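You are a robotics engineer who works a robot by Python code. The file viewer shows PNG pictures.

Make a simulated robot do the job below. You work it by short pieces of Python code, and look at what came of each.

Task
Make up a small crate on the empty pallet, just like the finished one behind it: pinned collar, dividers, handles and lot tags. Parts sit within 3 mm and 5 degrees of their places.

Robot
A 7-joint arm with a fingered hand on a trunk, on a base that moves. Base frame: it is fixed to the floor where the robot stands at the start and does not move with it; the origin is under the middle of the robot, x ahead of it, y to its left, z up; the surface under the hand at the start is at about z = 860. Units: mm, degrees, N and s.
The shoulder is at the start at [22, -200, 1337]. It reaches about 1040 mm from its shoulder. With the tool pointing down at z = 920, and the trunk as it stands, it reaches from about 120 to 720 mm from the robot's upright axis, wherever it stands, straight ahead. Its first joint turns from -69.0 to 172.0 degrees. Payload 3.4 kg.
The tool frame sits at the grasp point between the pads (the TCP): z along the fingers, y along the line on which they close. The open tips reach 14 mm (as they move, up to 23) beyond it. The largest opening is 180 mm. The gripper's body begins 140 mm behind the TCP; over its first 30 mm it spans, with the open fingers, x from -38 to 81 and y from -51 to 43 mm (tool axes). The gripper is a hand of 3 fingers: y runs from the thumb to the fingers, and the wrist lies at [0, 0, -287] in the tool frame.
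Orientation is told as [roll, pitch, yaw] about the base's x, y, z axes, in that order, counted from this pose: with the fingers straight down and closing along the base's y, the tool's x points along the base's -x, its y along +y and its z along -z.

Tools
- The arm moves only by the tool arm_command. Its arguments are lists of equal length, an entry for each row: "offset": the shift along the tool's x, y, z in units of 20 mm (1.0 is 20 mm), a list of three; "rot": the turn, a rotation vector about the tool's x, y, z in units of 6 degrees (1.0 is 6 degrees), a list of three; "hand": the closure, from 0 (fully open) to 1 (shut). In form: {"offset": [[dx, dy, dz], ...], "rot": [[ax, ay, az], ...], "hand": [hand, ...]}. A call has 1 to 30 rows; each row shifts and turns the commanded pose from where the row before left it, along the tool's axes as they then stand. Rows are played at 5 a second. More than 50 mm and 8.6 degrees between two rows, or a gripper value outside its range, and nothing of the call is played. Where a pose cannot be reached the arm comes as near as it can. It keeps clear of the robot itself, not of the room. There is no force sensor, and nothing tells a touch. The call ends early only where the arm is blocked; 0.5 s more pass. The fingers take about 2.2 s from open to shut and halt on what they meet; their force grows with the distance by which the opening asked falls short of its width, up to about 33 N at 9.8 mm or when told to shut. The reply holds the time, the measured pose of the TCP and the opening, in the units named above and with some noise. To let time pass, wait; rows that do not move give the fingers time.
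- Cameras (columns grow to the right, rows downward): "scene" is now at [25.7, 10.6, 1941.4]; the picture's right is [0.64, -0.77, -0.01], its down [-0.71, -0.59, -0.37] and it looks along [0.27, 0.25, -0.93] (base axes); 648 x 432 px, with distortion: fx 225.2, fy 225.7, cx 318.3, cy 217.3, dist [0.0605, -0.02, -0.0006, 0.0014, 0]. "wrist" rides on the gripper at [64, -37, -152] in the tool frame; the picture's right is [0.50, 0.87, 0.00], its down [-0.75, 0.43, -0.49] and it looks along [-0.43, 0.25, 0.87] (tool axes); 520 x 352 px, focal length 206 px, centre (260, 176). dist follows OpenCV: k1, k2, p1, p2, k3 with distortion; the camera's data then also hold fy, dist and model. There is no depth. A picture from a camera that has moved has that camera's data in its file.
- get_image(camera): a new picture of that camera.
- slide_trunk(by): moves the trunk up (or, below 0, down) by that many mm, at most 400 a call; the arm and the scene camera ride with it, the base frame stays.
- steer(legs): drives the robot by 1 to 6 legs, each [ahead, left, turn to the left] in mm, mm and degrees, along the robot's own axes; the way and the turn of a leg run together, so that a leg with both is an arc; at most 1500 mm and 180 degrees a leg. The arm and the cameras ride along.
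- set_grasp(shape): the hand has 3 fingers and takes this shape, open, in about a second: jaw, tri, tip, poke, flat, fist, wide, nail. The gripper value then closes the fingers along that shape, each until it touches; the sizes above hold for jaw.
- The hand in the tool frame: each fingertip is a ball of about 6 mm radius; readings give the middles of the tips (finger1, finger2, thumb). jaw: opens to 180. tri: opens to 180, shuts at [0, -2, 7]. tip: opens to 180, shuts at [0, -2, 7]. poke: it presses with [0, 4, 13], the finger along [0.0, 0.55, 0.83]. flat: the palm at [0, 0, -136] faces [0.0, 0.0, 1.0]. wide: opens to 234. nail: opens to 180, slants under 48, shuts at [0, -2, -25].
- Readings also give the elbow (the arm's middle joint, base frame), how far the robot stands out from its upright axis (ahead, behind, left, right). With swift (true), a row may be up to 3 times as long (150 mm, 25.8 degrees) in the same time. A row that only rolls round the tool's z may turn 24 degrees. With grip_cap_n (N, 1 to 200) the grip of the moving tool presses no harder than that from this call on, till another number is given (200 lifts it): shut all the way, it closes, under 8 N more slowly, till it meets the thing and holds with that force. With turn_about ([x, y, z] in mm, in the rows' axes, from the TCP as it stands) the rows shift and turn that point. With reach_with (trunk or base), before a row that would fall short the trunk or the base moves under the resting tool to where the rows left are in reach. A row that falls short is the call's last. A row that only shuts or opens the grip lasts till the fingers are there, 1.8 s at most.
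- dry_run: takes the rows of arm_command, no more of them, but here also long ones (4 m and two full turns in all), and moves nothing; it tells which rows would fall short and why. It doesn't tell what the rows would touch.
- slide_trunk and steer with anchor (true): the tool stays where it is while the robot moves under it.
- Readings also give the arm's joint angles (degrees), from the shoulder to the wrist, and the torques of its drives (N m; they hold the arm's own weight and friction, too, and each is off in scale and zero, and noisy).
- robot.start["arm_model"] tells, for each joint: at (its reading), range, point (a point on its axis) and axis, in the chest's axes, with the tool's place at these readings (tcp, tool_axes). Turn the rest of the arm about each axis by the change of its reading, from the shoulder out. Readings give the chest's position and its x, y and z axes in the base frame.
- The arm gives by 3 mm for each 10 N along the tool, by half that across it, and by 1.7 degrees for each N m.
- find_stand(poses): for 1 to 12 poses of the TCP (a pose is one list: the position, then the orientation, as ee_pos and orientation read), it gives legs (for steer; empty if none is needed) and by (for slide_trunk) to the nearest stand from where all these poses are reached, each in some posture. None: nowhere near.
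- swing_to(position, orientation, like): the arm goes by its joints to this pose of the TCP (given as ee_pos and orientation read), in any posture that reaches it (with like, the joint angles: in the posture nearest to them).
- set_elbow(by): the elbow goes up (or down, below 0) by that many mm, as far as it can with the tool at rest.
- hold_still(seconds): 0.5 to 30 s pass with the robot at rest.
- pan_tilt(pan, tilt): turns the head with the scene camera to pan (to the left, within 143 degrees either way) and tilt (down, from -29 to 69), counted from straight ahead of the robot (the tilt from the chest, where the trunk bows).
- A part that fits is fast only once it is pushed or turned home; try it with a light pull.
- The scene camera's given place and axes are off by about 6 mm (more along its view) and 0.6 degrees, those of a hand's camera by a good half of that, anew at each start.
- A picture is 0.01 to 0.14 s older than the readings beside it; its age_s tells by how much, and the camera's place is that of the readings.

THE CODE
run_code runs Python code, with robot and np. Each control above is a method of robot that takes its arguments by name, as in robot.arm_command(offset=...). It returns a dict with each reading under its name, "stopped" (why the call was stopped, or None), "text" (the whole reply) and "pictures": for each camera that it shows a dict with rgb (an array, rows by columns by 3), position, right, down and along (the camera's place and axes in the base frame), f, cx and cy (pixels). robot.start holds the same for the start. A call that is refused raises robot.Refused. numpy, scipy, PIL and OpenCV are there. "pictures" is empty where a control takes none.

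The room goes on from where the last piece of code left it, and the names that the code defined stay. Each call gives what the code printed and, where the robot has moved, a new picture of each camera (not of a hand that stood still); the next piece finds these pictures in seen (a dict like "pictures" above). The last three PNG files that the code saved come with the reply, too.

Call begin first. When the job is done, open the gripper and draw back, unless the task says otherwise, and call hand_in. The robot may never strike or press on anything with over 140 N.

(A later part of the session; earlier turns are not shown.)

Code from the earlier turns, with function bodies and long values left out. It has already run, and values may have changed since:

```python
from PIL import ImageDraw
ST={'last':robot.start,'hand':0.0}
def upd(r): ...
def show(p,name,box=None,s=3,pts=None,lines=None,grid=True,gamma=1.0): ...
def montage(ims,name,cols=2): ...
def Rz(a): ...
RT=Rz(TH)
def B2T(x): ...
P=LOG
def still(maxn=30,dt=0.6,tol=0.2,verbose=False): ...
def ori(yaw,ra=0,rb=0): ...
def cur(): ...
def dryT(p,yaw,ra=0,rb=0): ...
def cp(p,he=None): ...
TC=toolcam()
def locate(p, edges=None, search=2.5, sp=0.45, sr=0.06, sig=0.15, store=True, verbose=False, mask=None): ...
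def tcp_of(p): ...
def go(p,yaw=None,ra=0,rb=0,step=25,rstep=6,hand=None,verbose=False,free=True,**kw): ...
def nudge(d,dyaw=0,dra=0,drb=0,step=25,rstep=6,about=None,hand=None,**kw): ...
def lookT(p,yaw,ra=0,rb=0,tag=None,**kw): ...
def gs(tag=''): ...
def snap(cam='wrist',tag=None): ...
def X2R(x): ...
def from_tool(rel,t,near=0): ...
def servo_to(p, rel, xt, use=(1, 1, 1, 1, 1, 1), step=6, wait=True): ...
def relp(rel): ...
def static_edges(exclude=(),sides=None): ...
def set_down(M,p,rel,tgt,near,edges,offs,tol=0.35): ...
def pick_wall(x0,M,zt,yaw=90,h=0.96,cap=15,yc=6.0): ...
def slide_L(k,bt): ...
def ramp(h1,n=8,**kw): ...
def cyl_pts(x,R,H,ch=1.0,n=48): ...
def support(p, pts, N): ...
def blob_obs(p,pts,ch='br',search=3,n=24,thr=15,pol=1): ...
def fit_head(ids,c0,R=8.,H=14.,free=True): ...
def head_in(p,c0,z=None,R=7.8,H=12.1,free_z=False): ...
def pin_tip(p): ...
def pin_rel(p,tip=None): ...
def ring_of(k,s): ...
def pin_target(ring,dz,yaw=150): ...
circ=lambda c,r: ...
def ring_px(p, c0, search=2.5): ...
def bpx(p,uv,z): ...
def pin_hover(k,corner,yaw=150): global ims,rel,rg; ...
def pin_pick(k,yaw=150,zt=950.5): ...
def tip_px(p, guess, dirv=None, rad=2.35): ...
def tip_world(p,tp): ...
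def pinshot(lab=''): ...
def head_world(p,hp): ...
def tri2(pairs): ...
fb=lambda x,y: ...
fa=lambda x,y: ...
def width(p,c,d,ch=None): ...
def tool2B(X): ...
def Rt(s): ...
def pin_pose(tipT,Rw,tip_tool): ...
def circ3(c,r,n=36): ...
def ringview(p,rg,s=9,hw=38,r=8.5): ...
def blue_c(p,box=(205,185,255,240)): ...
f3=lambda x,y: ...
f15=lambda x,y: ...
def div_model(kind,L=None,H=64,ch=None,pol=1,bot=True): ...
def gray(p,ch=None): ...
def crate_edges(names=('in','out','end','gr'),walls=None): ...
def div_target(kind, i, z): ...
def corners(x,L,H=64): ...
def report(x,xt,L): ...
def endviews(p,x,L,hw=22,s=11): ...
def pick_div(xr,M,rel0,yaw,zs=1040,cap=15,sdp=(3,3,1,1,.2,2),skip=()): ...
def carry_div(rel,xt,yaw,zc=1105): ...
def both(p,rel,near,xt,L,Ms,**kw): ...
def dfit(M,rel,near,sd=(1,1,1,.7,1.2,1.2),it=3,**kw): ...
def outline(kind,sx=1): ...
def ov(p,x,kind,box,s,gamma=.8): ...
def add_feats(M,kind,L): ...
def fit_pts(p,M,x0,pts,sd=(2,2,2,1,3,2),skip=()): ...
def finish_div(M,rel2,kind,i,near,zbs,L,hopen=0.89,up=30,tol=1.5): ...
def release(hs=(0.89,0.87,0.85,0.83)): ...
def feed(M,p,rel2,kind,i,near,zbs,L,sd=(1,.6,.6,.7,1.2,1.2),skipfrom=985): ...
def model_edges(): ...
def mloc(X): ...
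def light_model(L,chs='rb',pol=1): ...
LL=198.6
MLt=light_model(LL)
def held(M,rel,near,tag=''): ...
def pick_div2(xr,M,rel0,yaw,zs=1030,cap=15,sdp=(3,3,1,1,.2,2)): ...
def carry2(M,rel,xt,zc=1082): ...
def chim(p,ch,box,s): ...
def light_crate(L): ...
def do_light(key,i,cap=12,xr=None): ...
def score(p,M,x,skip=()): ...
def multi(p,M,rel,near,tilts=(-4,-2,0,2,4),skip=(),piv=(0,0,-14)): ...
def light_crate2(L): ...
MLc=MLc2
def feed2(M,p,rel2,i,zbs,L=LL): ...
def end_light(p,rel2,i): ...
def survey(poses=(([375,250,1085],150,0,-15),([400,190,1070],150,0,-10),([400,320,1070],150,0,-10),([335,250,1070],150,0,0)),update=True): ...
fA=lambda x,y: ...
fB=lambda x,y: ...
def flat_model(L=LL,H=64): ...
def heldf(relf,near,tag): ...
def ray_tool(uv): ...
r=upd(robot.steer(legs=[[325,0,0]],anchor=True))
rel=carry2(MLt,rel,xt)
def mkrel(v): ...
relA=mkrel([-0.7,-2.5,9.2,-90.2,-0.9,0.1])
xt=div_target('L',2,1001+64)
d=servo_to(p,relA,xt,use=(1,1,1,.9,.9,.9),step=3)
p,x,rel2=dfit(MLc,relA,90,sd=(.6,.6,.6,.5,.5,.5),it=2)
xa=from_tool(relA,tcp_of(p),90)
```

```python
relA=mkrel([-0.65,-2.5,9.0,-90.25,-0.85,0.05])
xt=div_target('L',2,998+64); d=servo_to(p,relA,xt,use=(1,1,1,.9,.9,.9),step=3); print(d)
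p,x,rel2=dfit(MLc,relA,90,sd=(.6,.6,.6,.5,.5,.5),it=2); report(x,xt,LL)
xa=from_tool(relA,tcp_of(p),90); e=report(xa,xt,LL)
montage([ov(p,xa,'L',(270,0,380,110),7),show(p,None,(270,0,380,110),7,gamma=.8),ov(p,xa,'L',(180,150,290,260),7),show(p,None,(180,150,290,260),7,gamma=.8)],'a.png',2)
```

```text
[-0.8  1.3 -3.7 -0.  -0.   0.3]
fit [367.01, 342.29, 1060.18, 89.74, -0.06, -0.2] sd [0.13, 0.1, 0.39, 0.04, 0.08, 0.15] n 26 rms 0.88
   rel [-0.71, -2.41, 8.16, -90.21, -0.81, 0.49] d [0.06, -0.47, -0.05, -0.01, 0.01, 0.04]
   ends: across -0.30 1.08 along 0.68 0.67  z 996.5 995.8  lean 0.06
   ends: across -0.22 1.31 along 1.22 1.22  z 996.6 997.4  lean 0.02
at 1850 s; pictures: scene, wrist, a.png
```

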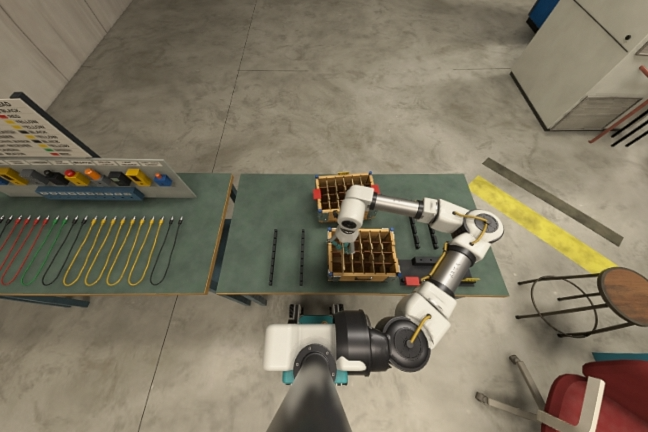

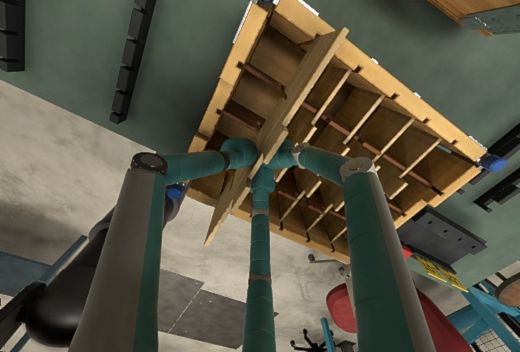

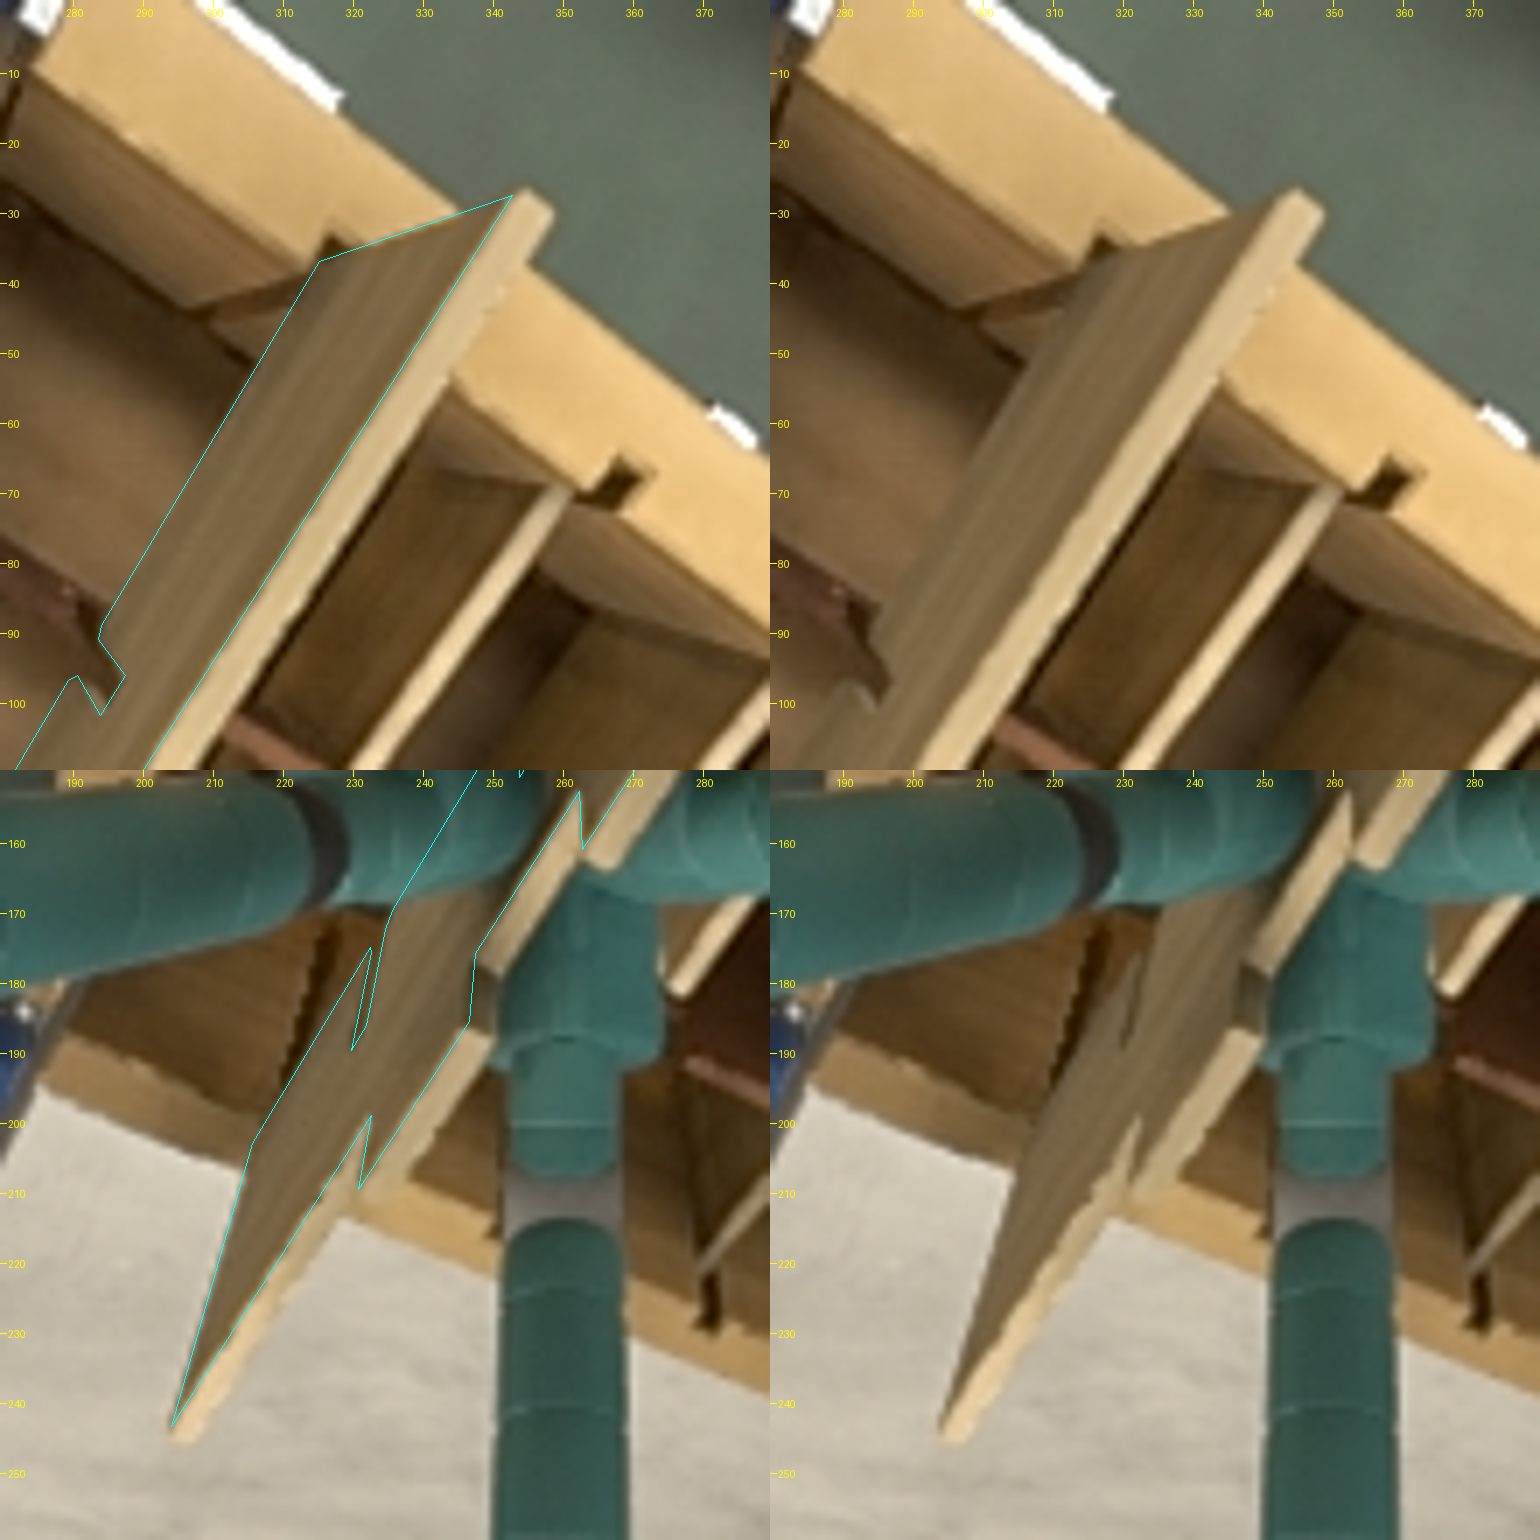

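```python
xt=div_target('L',2,997+64); d=servo_to(p,relA,xt,use=(.6,.6,0,.6,.5,.5),step=3); print(d)
p,x,rel2=dfit(MLc,relA,90,sd=(.6,.6,.6,.5,.5,.5),it=2); report(x,xt,LL)
xa=from_tool(relA,tcp_of(p),90); e=report(xa,xt,LL)
p0=p
if np.abs(e[:,0]).max()<1.1 and np.abs(e[:,1]).max()<1.3:
    xt=div_target('L',2,991+64); d=servo_to(p,relA,xt,use=(.4,.4,1,.4,.3,.3),step=2); print(d)
    p,x,rel2=dfit(MLc,relA,90,sd=(1,1,1,1,1,1.5),it=2); report(x,xt,LL); gs()
    xa=from_tool(relA,tcp_of(p),90); e=report(xa,xt,LL)
montage([ov(p,xa,'L',(270,0,380,110),7),show(p,None,(270,0,380,110),7,gamma=.8),ov(p,xa,'L',(180,150,290,260),7),show(p,None,(180,150,290,260),7,gamma=.8)],'a.png',2)
```

```text
[ 0.6 -0.3 -0.   0.3  0.  -0.1]
fit [368.2, 341.9, 1059.76, 90.28, 0.07, -0.11] sd [0.13, 0.11, 0.41, 0.04, 0.08, 0.15] n 27 rms 0.96
   rel [-0.66, -2.31, 7.72, -90.18, -0.83, 0.57] d [-0.76, -0.55, 0.19, -0.08, 0.03, 0.05]
   ends: across 0.39 -0.10 along -0.42 -0.42  z 995.9 995.6  lean -0.07
   ends: across 0.49 0.26 along 0.16 0.15  z 996.3 997.7  lean -0.09
[-0.1 -0.1 -6.  -0.  -0.  -0.1]
fit [367.02, 341.29, 1054.32, 90.37, 0.14, -1.52] sd [0.14, 0.13, 0.49, 0.04, 0.09, 0.16] n 26 rms 1.01
   rel [-0.19, -2.42, 8.25, -90.09, -0.9, 1.42] d [0.19, -1.15, -0.22, -0.03, 0.02, 0.04]
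   ends: across 0.00 -0.78 along -0.78 -0.85  z 993.0 987.7  lean -0.13
 w 12.3 tips [[4.1, 3.4, 5.2], [-4.1, 2.9, 5.4], [0.2, -9.2, 5.0]]
   ends: across -0.25 -0.47 along 0.25 0.25  z 991.3 990.8  lean -0.08
at 1853 s; pictures: scene, wrist, a.png
```

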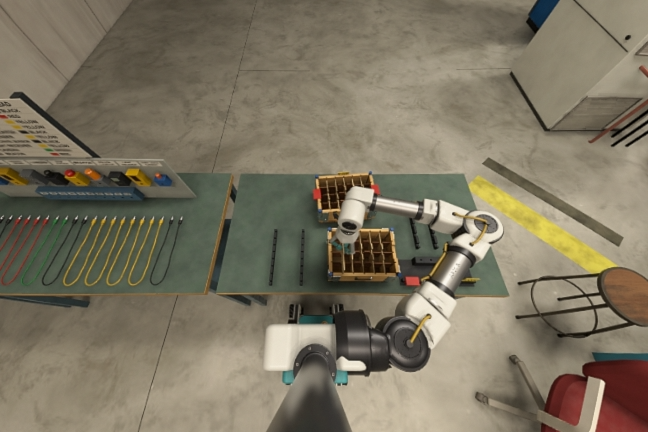

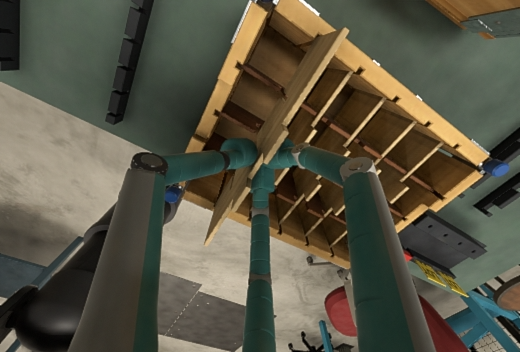

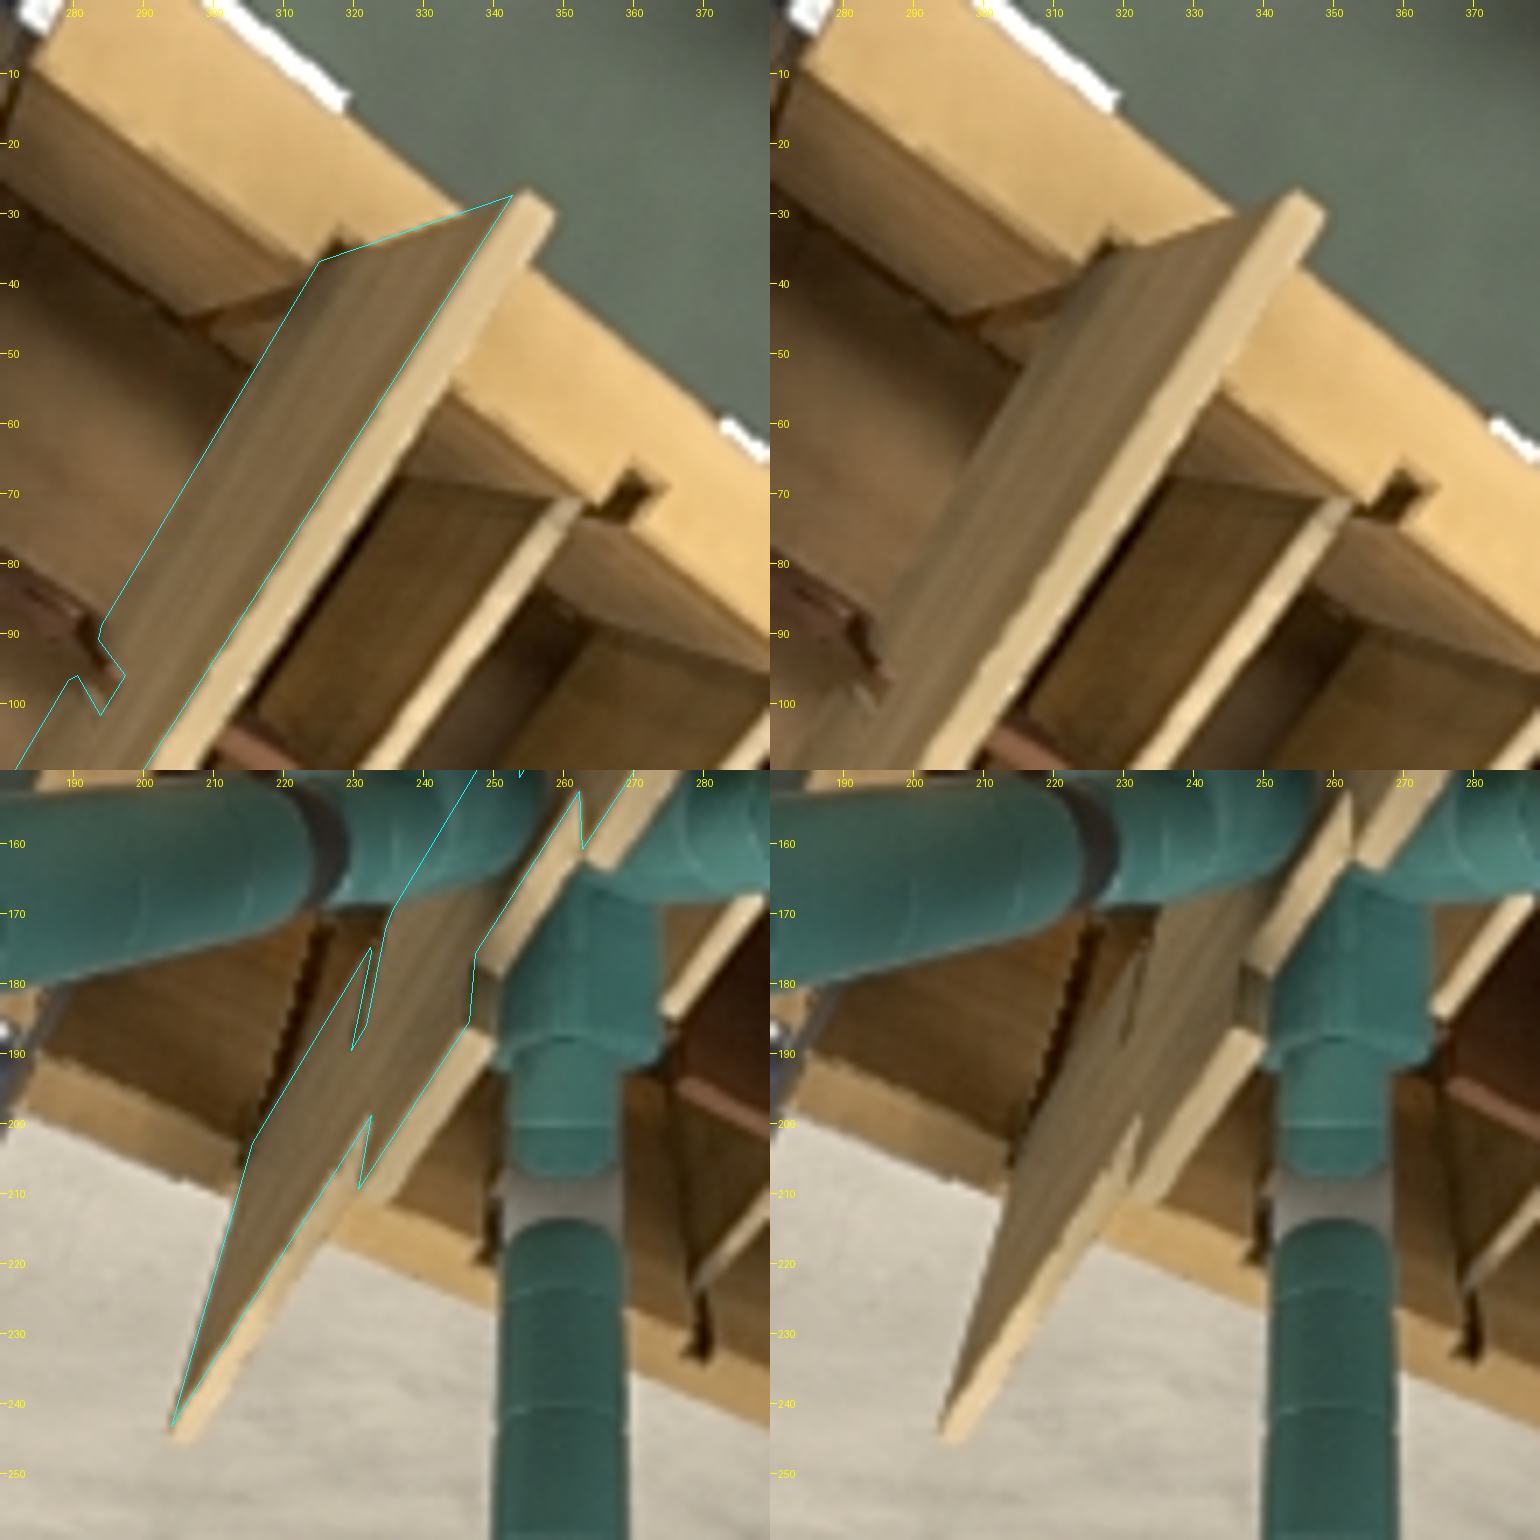

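```python
ims=[]
for zb in (984,974):
    xt=div_target('L',2,zb+64); d=servo_to(p,relA,xt,use=(.4,.4,1,.4,.3,.3),step=2.5); print(d)
    p=snap(); locate(p,crate_edges(('in','out','gr')),search=2.0); xa=from_tool(relA,tcp_of(p),90); e=report(xa,xt,LL); gs(); print(ST['last']['joint torques'])
    ims.append(ov(p,xa,'L',(180,10,380,260),3.9))
montage(ims,'a.png',2)
```

```text
[ 0.2  0.2 -7.1 -0.  -0.   0. ]
   ends: across 0.09 -0.08 along -0.34 -0.34  z 984.3 983.9  lean -0.07
 w 12.3 tips [[4.1, 3.4, 5.2], [-4.1, 2.9, 5.4], [0.2, -9.2, 5.0]]
[24.71, 0.03, 6.7, 1.7, 0.66, -0.04, 0.06]
[ -0.1   0.  -10.1  -0.   -0.    0. ]
   ends: across 0.82 0.60 along -0.31 -0.31  z 973.7 973.3  lean -0.14
 w 12.3 tips [[4.1, 3.4, 5.2], [-4.1, 2.9, 5.4], [0.2, -9.2, 5.0]]
[24.55, 0.4, 6.65, 2.0, 0.66, 0.05, -0.03]
at 1858 s; pictures: scene, wrist, a.png
```

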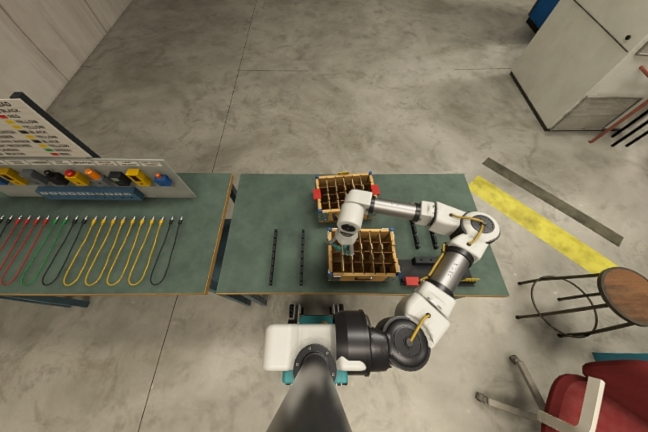

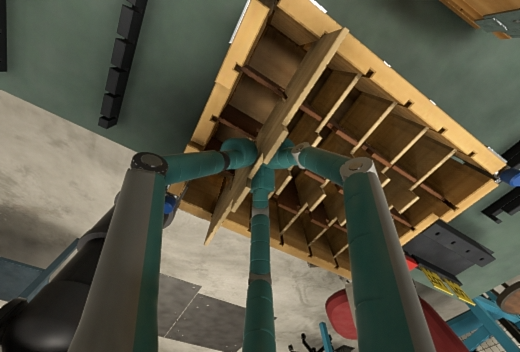

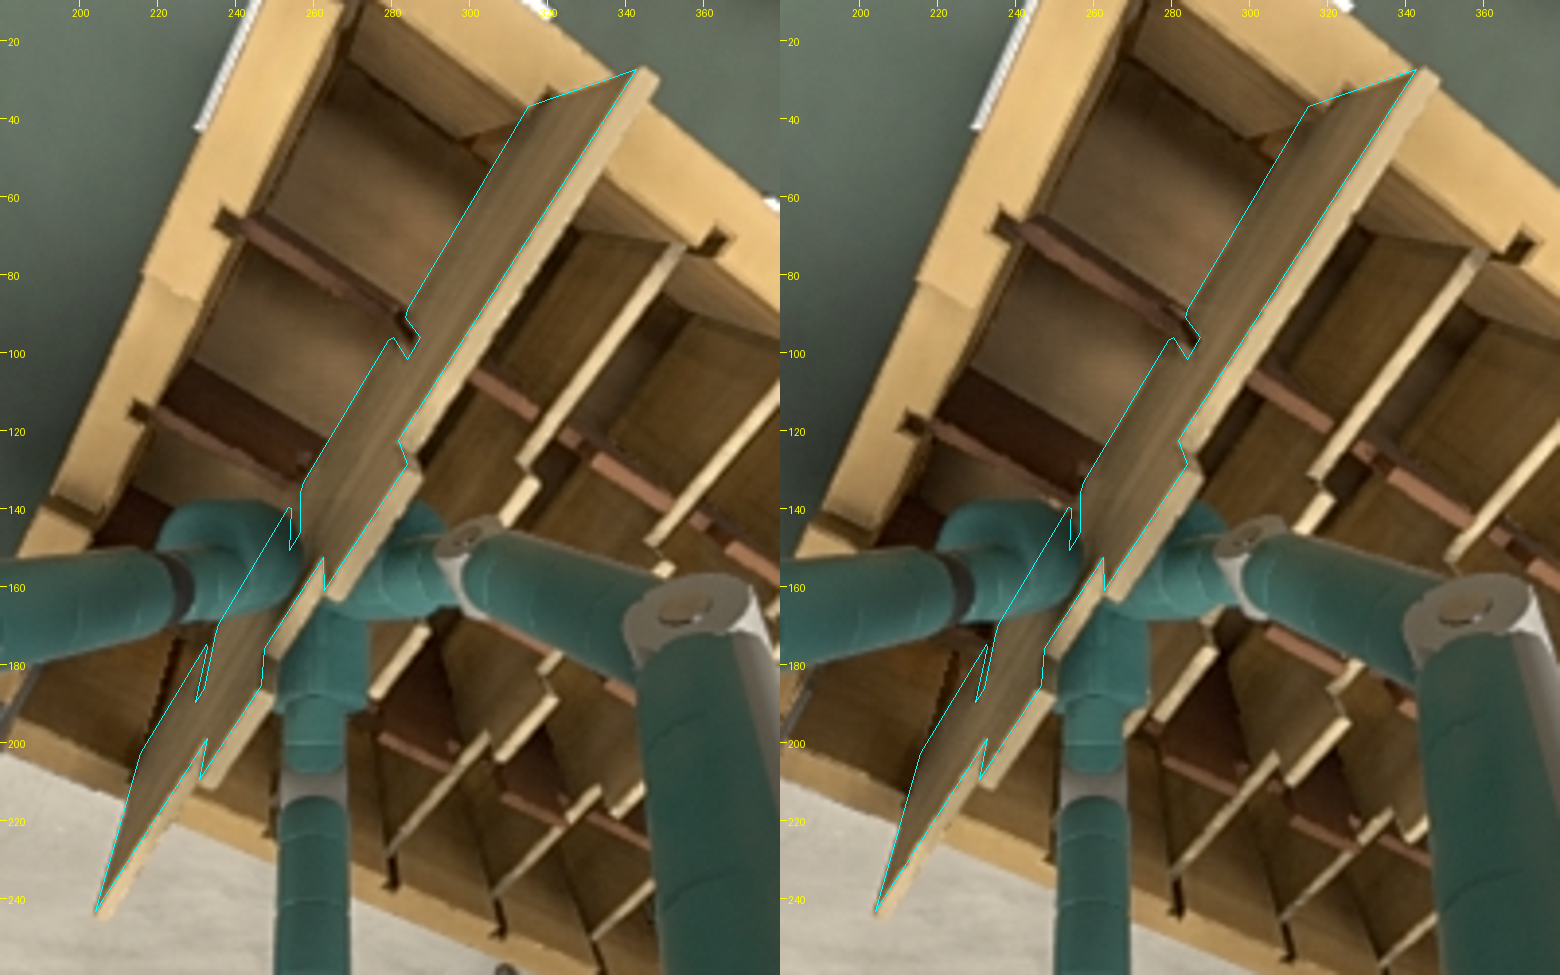

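```python
ims=[]
for zb in (960,945):
    xt=div_target('L',2,zb+64); d=servo_to(p,relA,xt,use=(.4,.4,1,.4,.3,.3),step=4); print(d)
    p=snap(); locate(p,crate_edges(('in','out','gr')),search=2.0); xa=from_tool(relA,tcp_of(p),90); e=report(xa,xt,LL); gs(); print(ST['last']['joint torques'],cur())
ims.append(ov(p,xa,'L',(180,10,380,260),3.2))
release(); nudge([0,0,22],step=8); still(dt=.5)
p=snap(); locate(p,crate_edges(('in','out','gr')),search=2.0); x=div_target('L',2,979.5)
montage(ims+[ov(p,x,'L',(180,10,380,260),3.2),show(p,None,box=(180,10,380,260),s=3.2,gamma=.8)],'a.png',3)
```

```text
[ -0.1  -0.2 -13.5  -0.   -0.    0. ]
   ends: across 0.68 0.45 along -0.16 -0.16  z 960.3 959.8  lean -0.15
 w 12.3 tips [[4.1, 3.4, 5.2], [-4.1, 2.9, 5.4], [0.2, -9.2, 5.0]]
[24.74, 0.71, 6.85, 2.08, 0.64, 0.0, 0.01] [ 367.6  339.6 1016.5  180.4   -0.8   -0.2]
[ -0.   -0.2 -15.1  -0.   -0.    0. ]
   ends: across -0.70 -1.02 along -0.67 -0.67  z 945.3 945.3  lean 0.23
 w 12.3 tips [[4.1, 3.4, 5.2], [-4.1, 2.9, 5.4], [0.2, -9.2, 5.0]]
[24.38, 0.59, 6.33, 2.62, 0.65, 0.1, 0.0] [ 367.9  339.4 1000.9  180.5   -1.1   -0. ]
0.89 w 21.0 tips [[14.2, 7.9, 7.1], [-14.6, 8.1, 7.3], [0.1, -15.7, 7.3]]
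at 1868 s; pictures: scene, wrist, a.png
```

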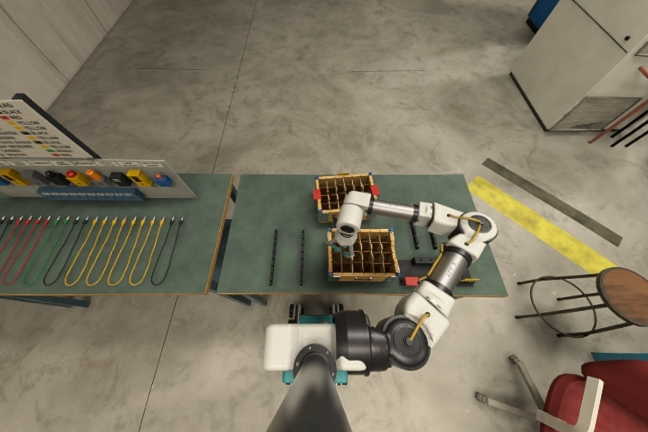

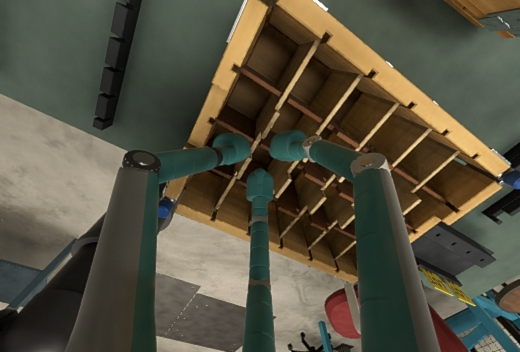

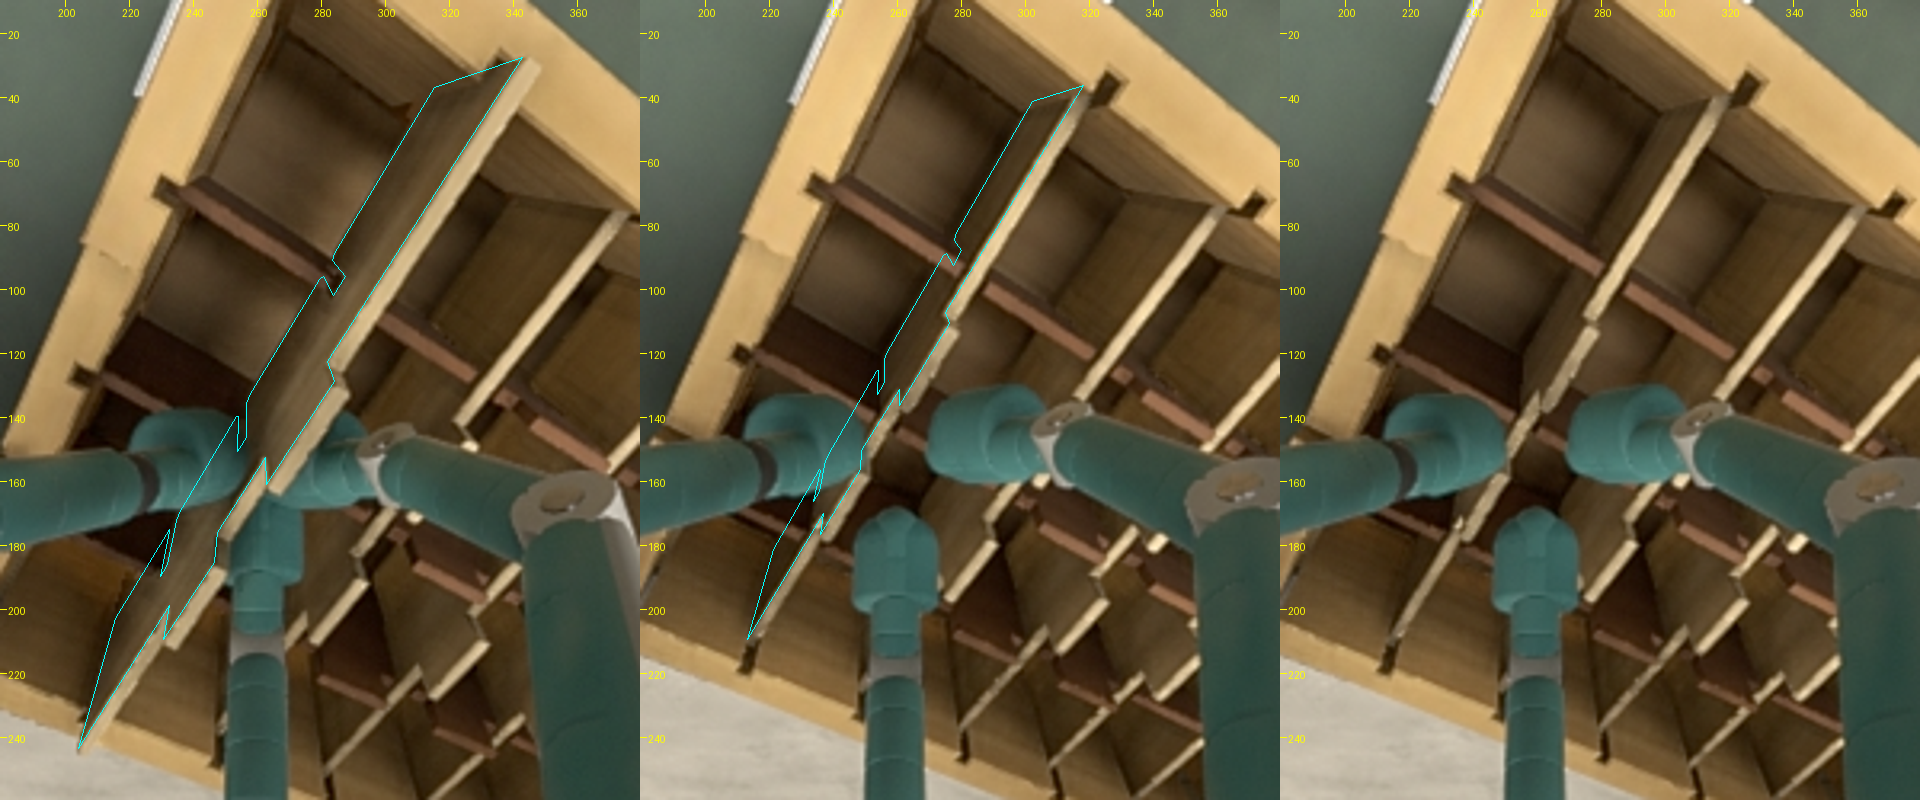

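```python
go([368,340,1090],180,0,0,step=20)
ims=[]
for i in [15,16,17,169,170,171,242,295,300]:
    q=P[i]; I=show(q,None,None,1.2,grid=False); ImageDraw.Draw(I).text((5,5),'#%d %s'%(i,q.get('tag')),fill=(255,255,0)); ims.append(I)
montage(ims,'a.png',3)
print([(i,P[i].get('tag')) for i in range(len(P)) if P[i].get('tag')])
```

```text
[(9, 'walls'), (10, 'walls'), (11, 'walls'), (12, 'walls'), (13, 'walls'), (14, 'small'), (15, 'small'), (16, 'small'), (17, 'small'), (18, 'tilt'), (19, 'tilt'), (20, 'tilt'), (21, 'tilt'), (22, 'tilt'), (23, 'tilt'), (24, 'model'), (25, 'model'), (26, 'model'), (27, 'model front'), (28, 'model front'), (29, 'model corner'), (30, 'pallet'), (31, 'pallet'), (32, 'pallet'), (33, 'pallet'), (34, 'pallet'), (35, 'pallet'), (36, 'pallet'), (37, 'pallet'), (38, 'pallet'), (39, 'jaw0.7'), (40, 'jaw0.8'), (41, 'jaw0.85'), (42, 'jaw0.9'), (43, 'jaw0.95'), (44, 'jaw1.0'), (45, 'tip0.7'), (46, 'tip0.8'), (47, 'tip0.85'), (48, 'tip0.9'), (49, 'tip0.95'), (50, 'tip1.0'), (51, 'nail0.7'), (52, 'nail0.8'), (53, 'nail0.85'), (54, 'nail0.9'), (55, 'nail0.95'), (56, 'nail1.0'), (69, 'pre L1'), (70, 'pre'), (71, 'g6'), (72, 'g20'), (73, 'g'), (74, 'g'), (75, 'g'), (76, 'g'), (77, 'g'), (169, 'pins side'), (170, 'handles'), (171, 'handles'), (201, 'dropped'), (202, 'dropped'), (240, 'lying pin')]
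at 1871 s; pictures: scene, wrist
```

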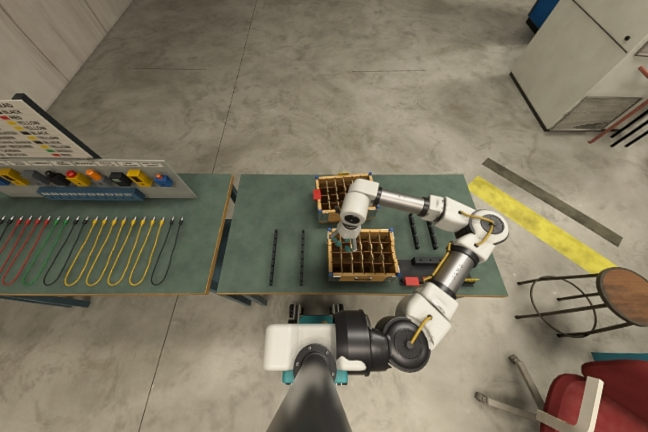

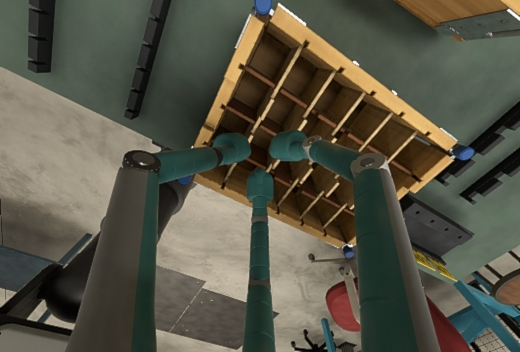

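```python
import os; print(os.getcwd(), os.path.getsize('a.png'))
ims=[]
for i in [15,169,170,171]:
    q=P[i]; I=show(q,None,None,1.6,grid=True); ImageDraw.Draw(I).text((25,25),'#%d %s'%(i,q.get('tag')),fill=(255,255,0)); ims.append(I)
montage(ims,'a.png',2)
```

```text
/workdir/runs/start0 2911436
at 1871 s; pictures: a.png
```

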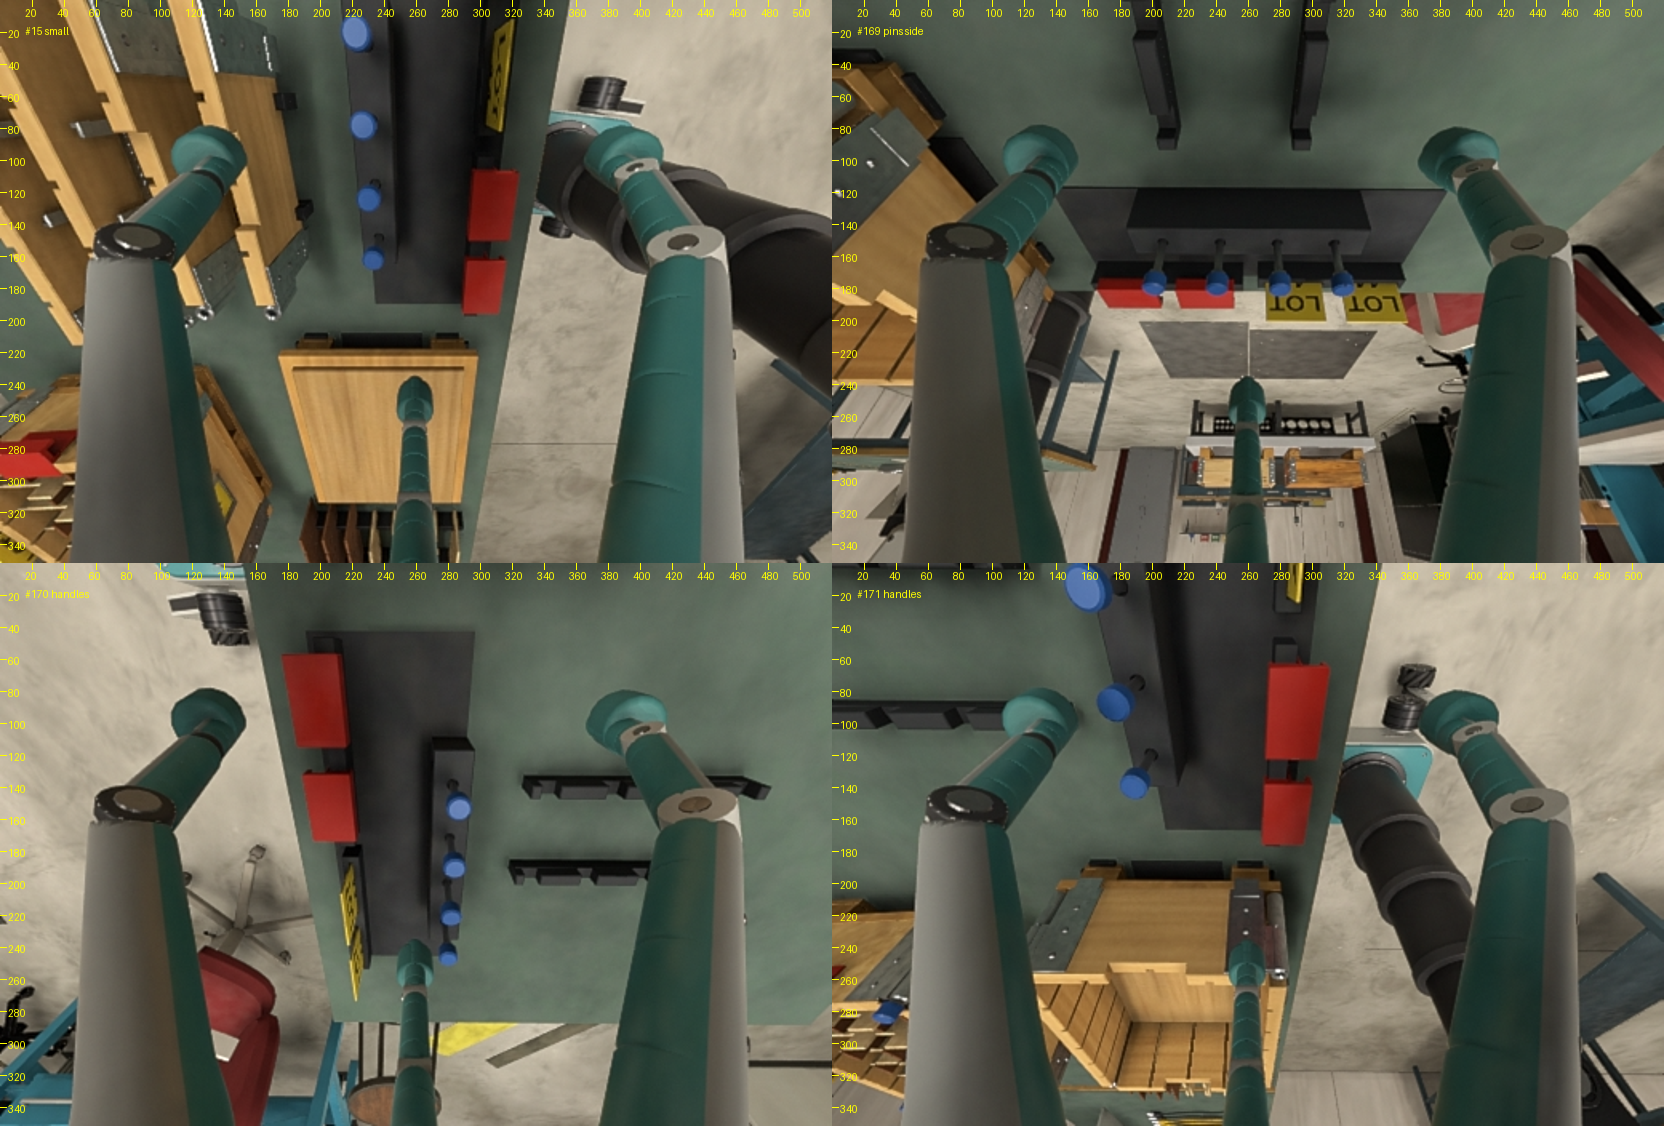

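```python
go([480,560,1100],250,0,0,step=25,rstep=8,verbose=True)
for pose_ in [([600,570,1060],330,0,-20),([650,580,980],330,0,-45),([660,580,945],330,0,-50)]:
    print(pose_,dryT(*pose_))
```

```text
t 1874.7 [ 480.2  560.  1100.7  249.7   -0.    -0.1] off [ 0.2  0.   0.7 -0.3 -0.  -0.1] j [93, 12, -88, 84, -88, 93, -87]
([600, 570, 1060], 330, 0, -20) every row is in reach
([650, 580, 980], 330, 0, -45) every row is in reach
([660, 580, 945], 330, 0, -50) every row is in reach
at 1875 s; pictures: scene, wrist
```

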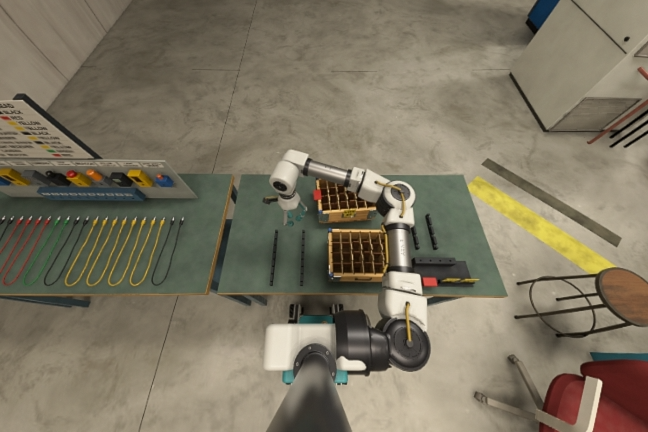

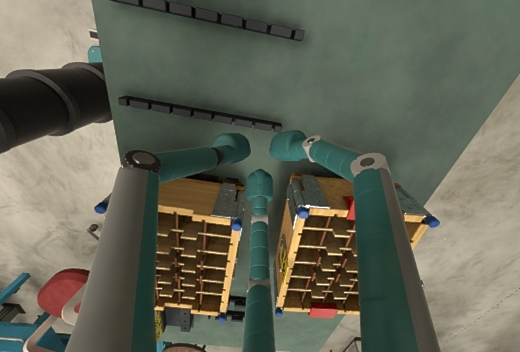

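```python
go([520,580,1100],60,0,0,step=25,rstep=10,verbose=True)
for pose_ in [([620,565,1040],60,0,-35),([660,562,960],60,0,-60),([665,560,935],60,0,-70)]:
    print(pose_,dryT(*pose_))
VH=[]
VH.append(lookT([620,565,1040],60,0,-35,tag='mh'))
print(B2T(cp(VH[-1])['position']))
show(VH[-1],'a.png',None,2.4)
```

```text
Traceback (most recent call last):
  File "code206", line 1, in <module>
    go([520,580,1100],60,0,0,step=25,rstep=10,verbose=True)
    ~~^^^^^^^^^^^^^^^^^^^^^^^^^^^^^^^^^^^^^^^^^^^^^^^^^^^^^
  File "code26", line 21, in go
    r=send(s0,s1,step,rstep,hand,**kw)
  File "code26", line 7, in send
    r=upd(robot.arm_command(offset=off[i:i+30],rot=rot[i:i+30],hand=[h]*len(off[i:i+30]),**kw))
          ~~~~~~~~~~~~~~~~~^^^^^^^^^^^^^^^^^^^^^^^^^^^^^^^^^^^^^^^^^^^^^^^^^^^^^^^^^^^^^^^^^^^
Refused: row 3 steps farther than a row can; nothing moved
at 1875 s; pictures: scene, wrist
```

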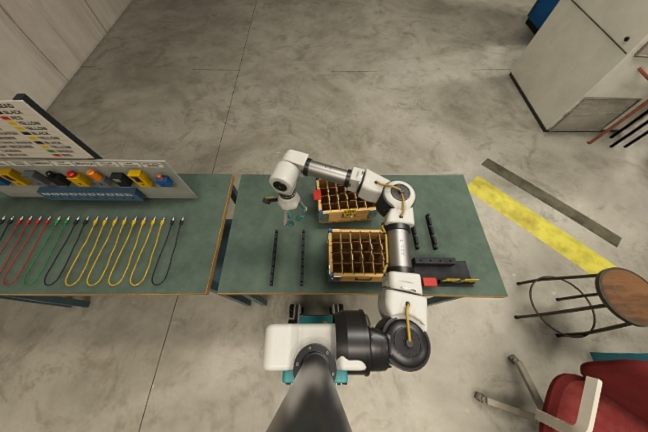

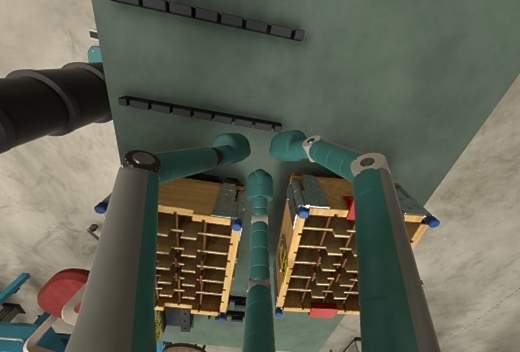

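```python
go([520,580,1100],60,0,0,step=25,rstep=8,verbose=True)
for pose_ in [([620,565,1040],60,0,-35),([660,562,960],60,0,-60),([665,560,935],60,0,-70)]:
    print(pose_,dryT(*pose_))
VH=[]
VH.append(lookT([620,565,1040],60,0,-35,tag='mh'))
print(B2T(cp(VH[-1])['position']))
show(VH[-1],'a.png',None,2.4)
```

```text
t 1881.0 [ 519.7  581.5 1099.8   60.1    0.1    0. ] off [-0.3  1.5 -0.2  0.1  0.1  0. ] j [93, 7, -89, 74, -87, 92, 97]
([620, 565, 1040], 60, 0, -35) every row is in reach
([660, 562, 960], 60, 0, -60) every row is in reach
([665, 560, 935], 60, 0, -70) every row is in reach
495 mh t 1884.4 [ 621.1  564.4 1040.6   60.1    0.   -35.2] j [94, 10, -100, 89, -122, 76, 116]
[ 533.3  490.9 1163.2]
at 1884 s; pictures: scene, wrist, a.png
```

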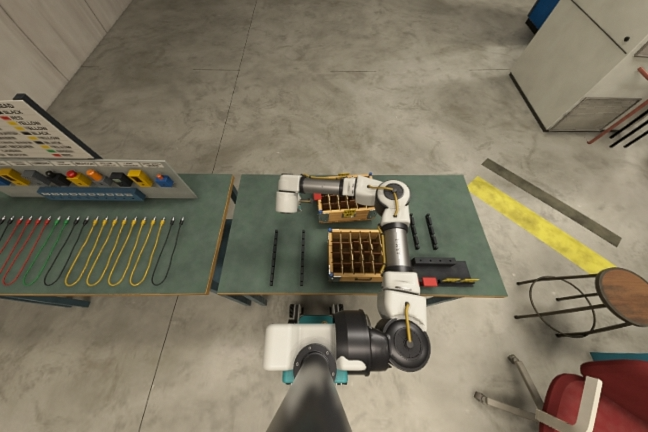

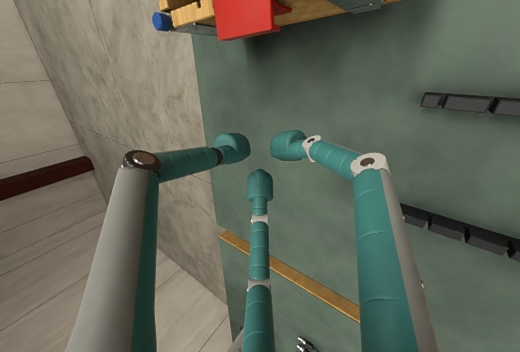

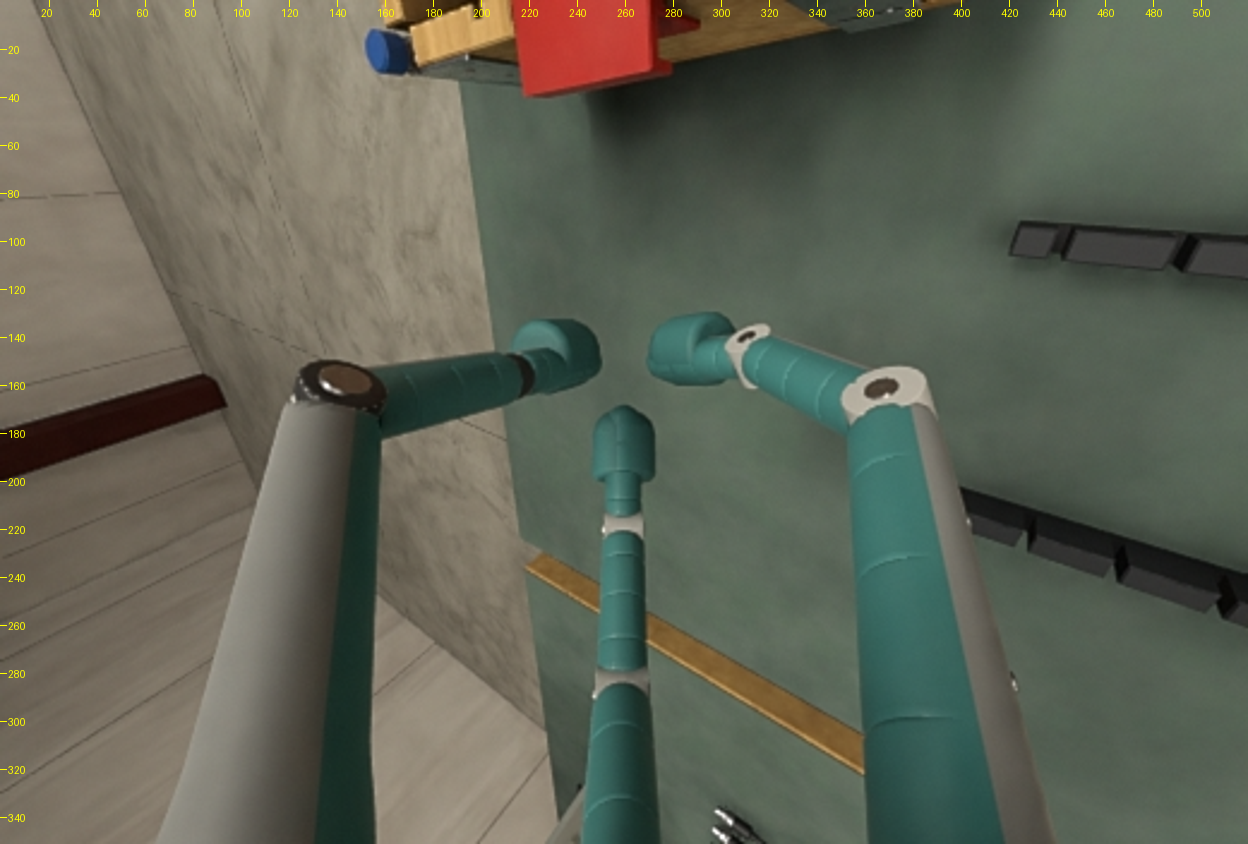

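```python
def turned(yaw,ra,rb,dl):
    v=Rz(dl)[:2,:2]@np.array([ra,rb]); return yaw+dl,v[0],v[1]
def cam_pose(c,yaw,ra,rb):
    R=RT.T@ori(yaw,ra,rb); return np.array(c)-R@TC['position']
o=turned(60,0,-55,-12); t=cam_pose([525,490,1085],*o); print(t,o,dryT(t,*o))
VH.append(lookT(t,*o,tag='mh',step=15,rstep=5))
o=turned(60,0,-72,-12); t=cam_pose([520,488,990],*o); print(t,o,dryT(t,*o))
montage([show(VH[-1],None,(130,0,400,150),5)],'a.png',1)
```

```text
[661.  536.  999.3] (48, np.float64(-11.435142994976763), np.float64(-53.798118040359306)) every row is in reach
496 mh t 1887.1 [ 660.4  536.6 1000.6   47.8  -11.4  -53.7] j [89, 3, -109, 88, -145, 85, 140]
[675.2 530.  944.2] (48, np.float64(-14.969641738878671), np.float64(-70.426627252834)) every row is in reach
at 1887 s; pictures: scene, wrist, a.png
```

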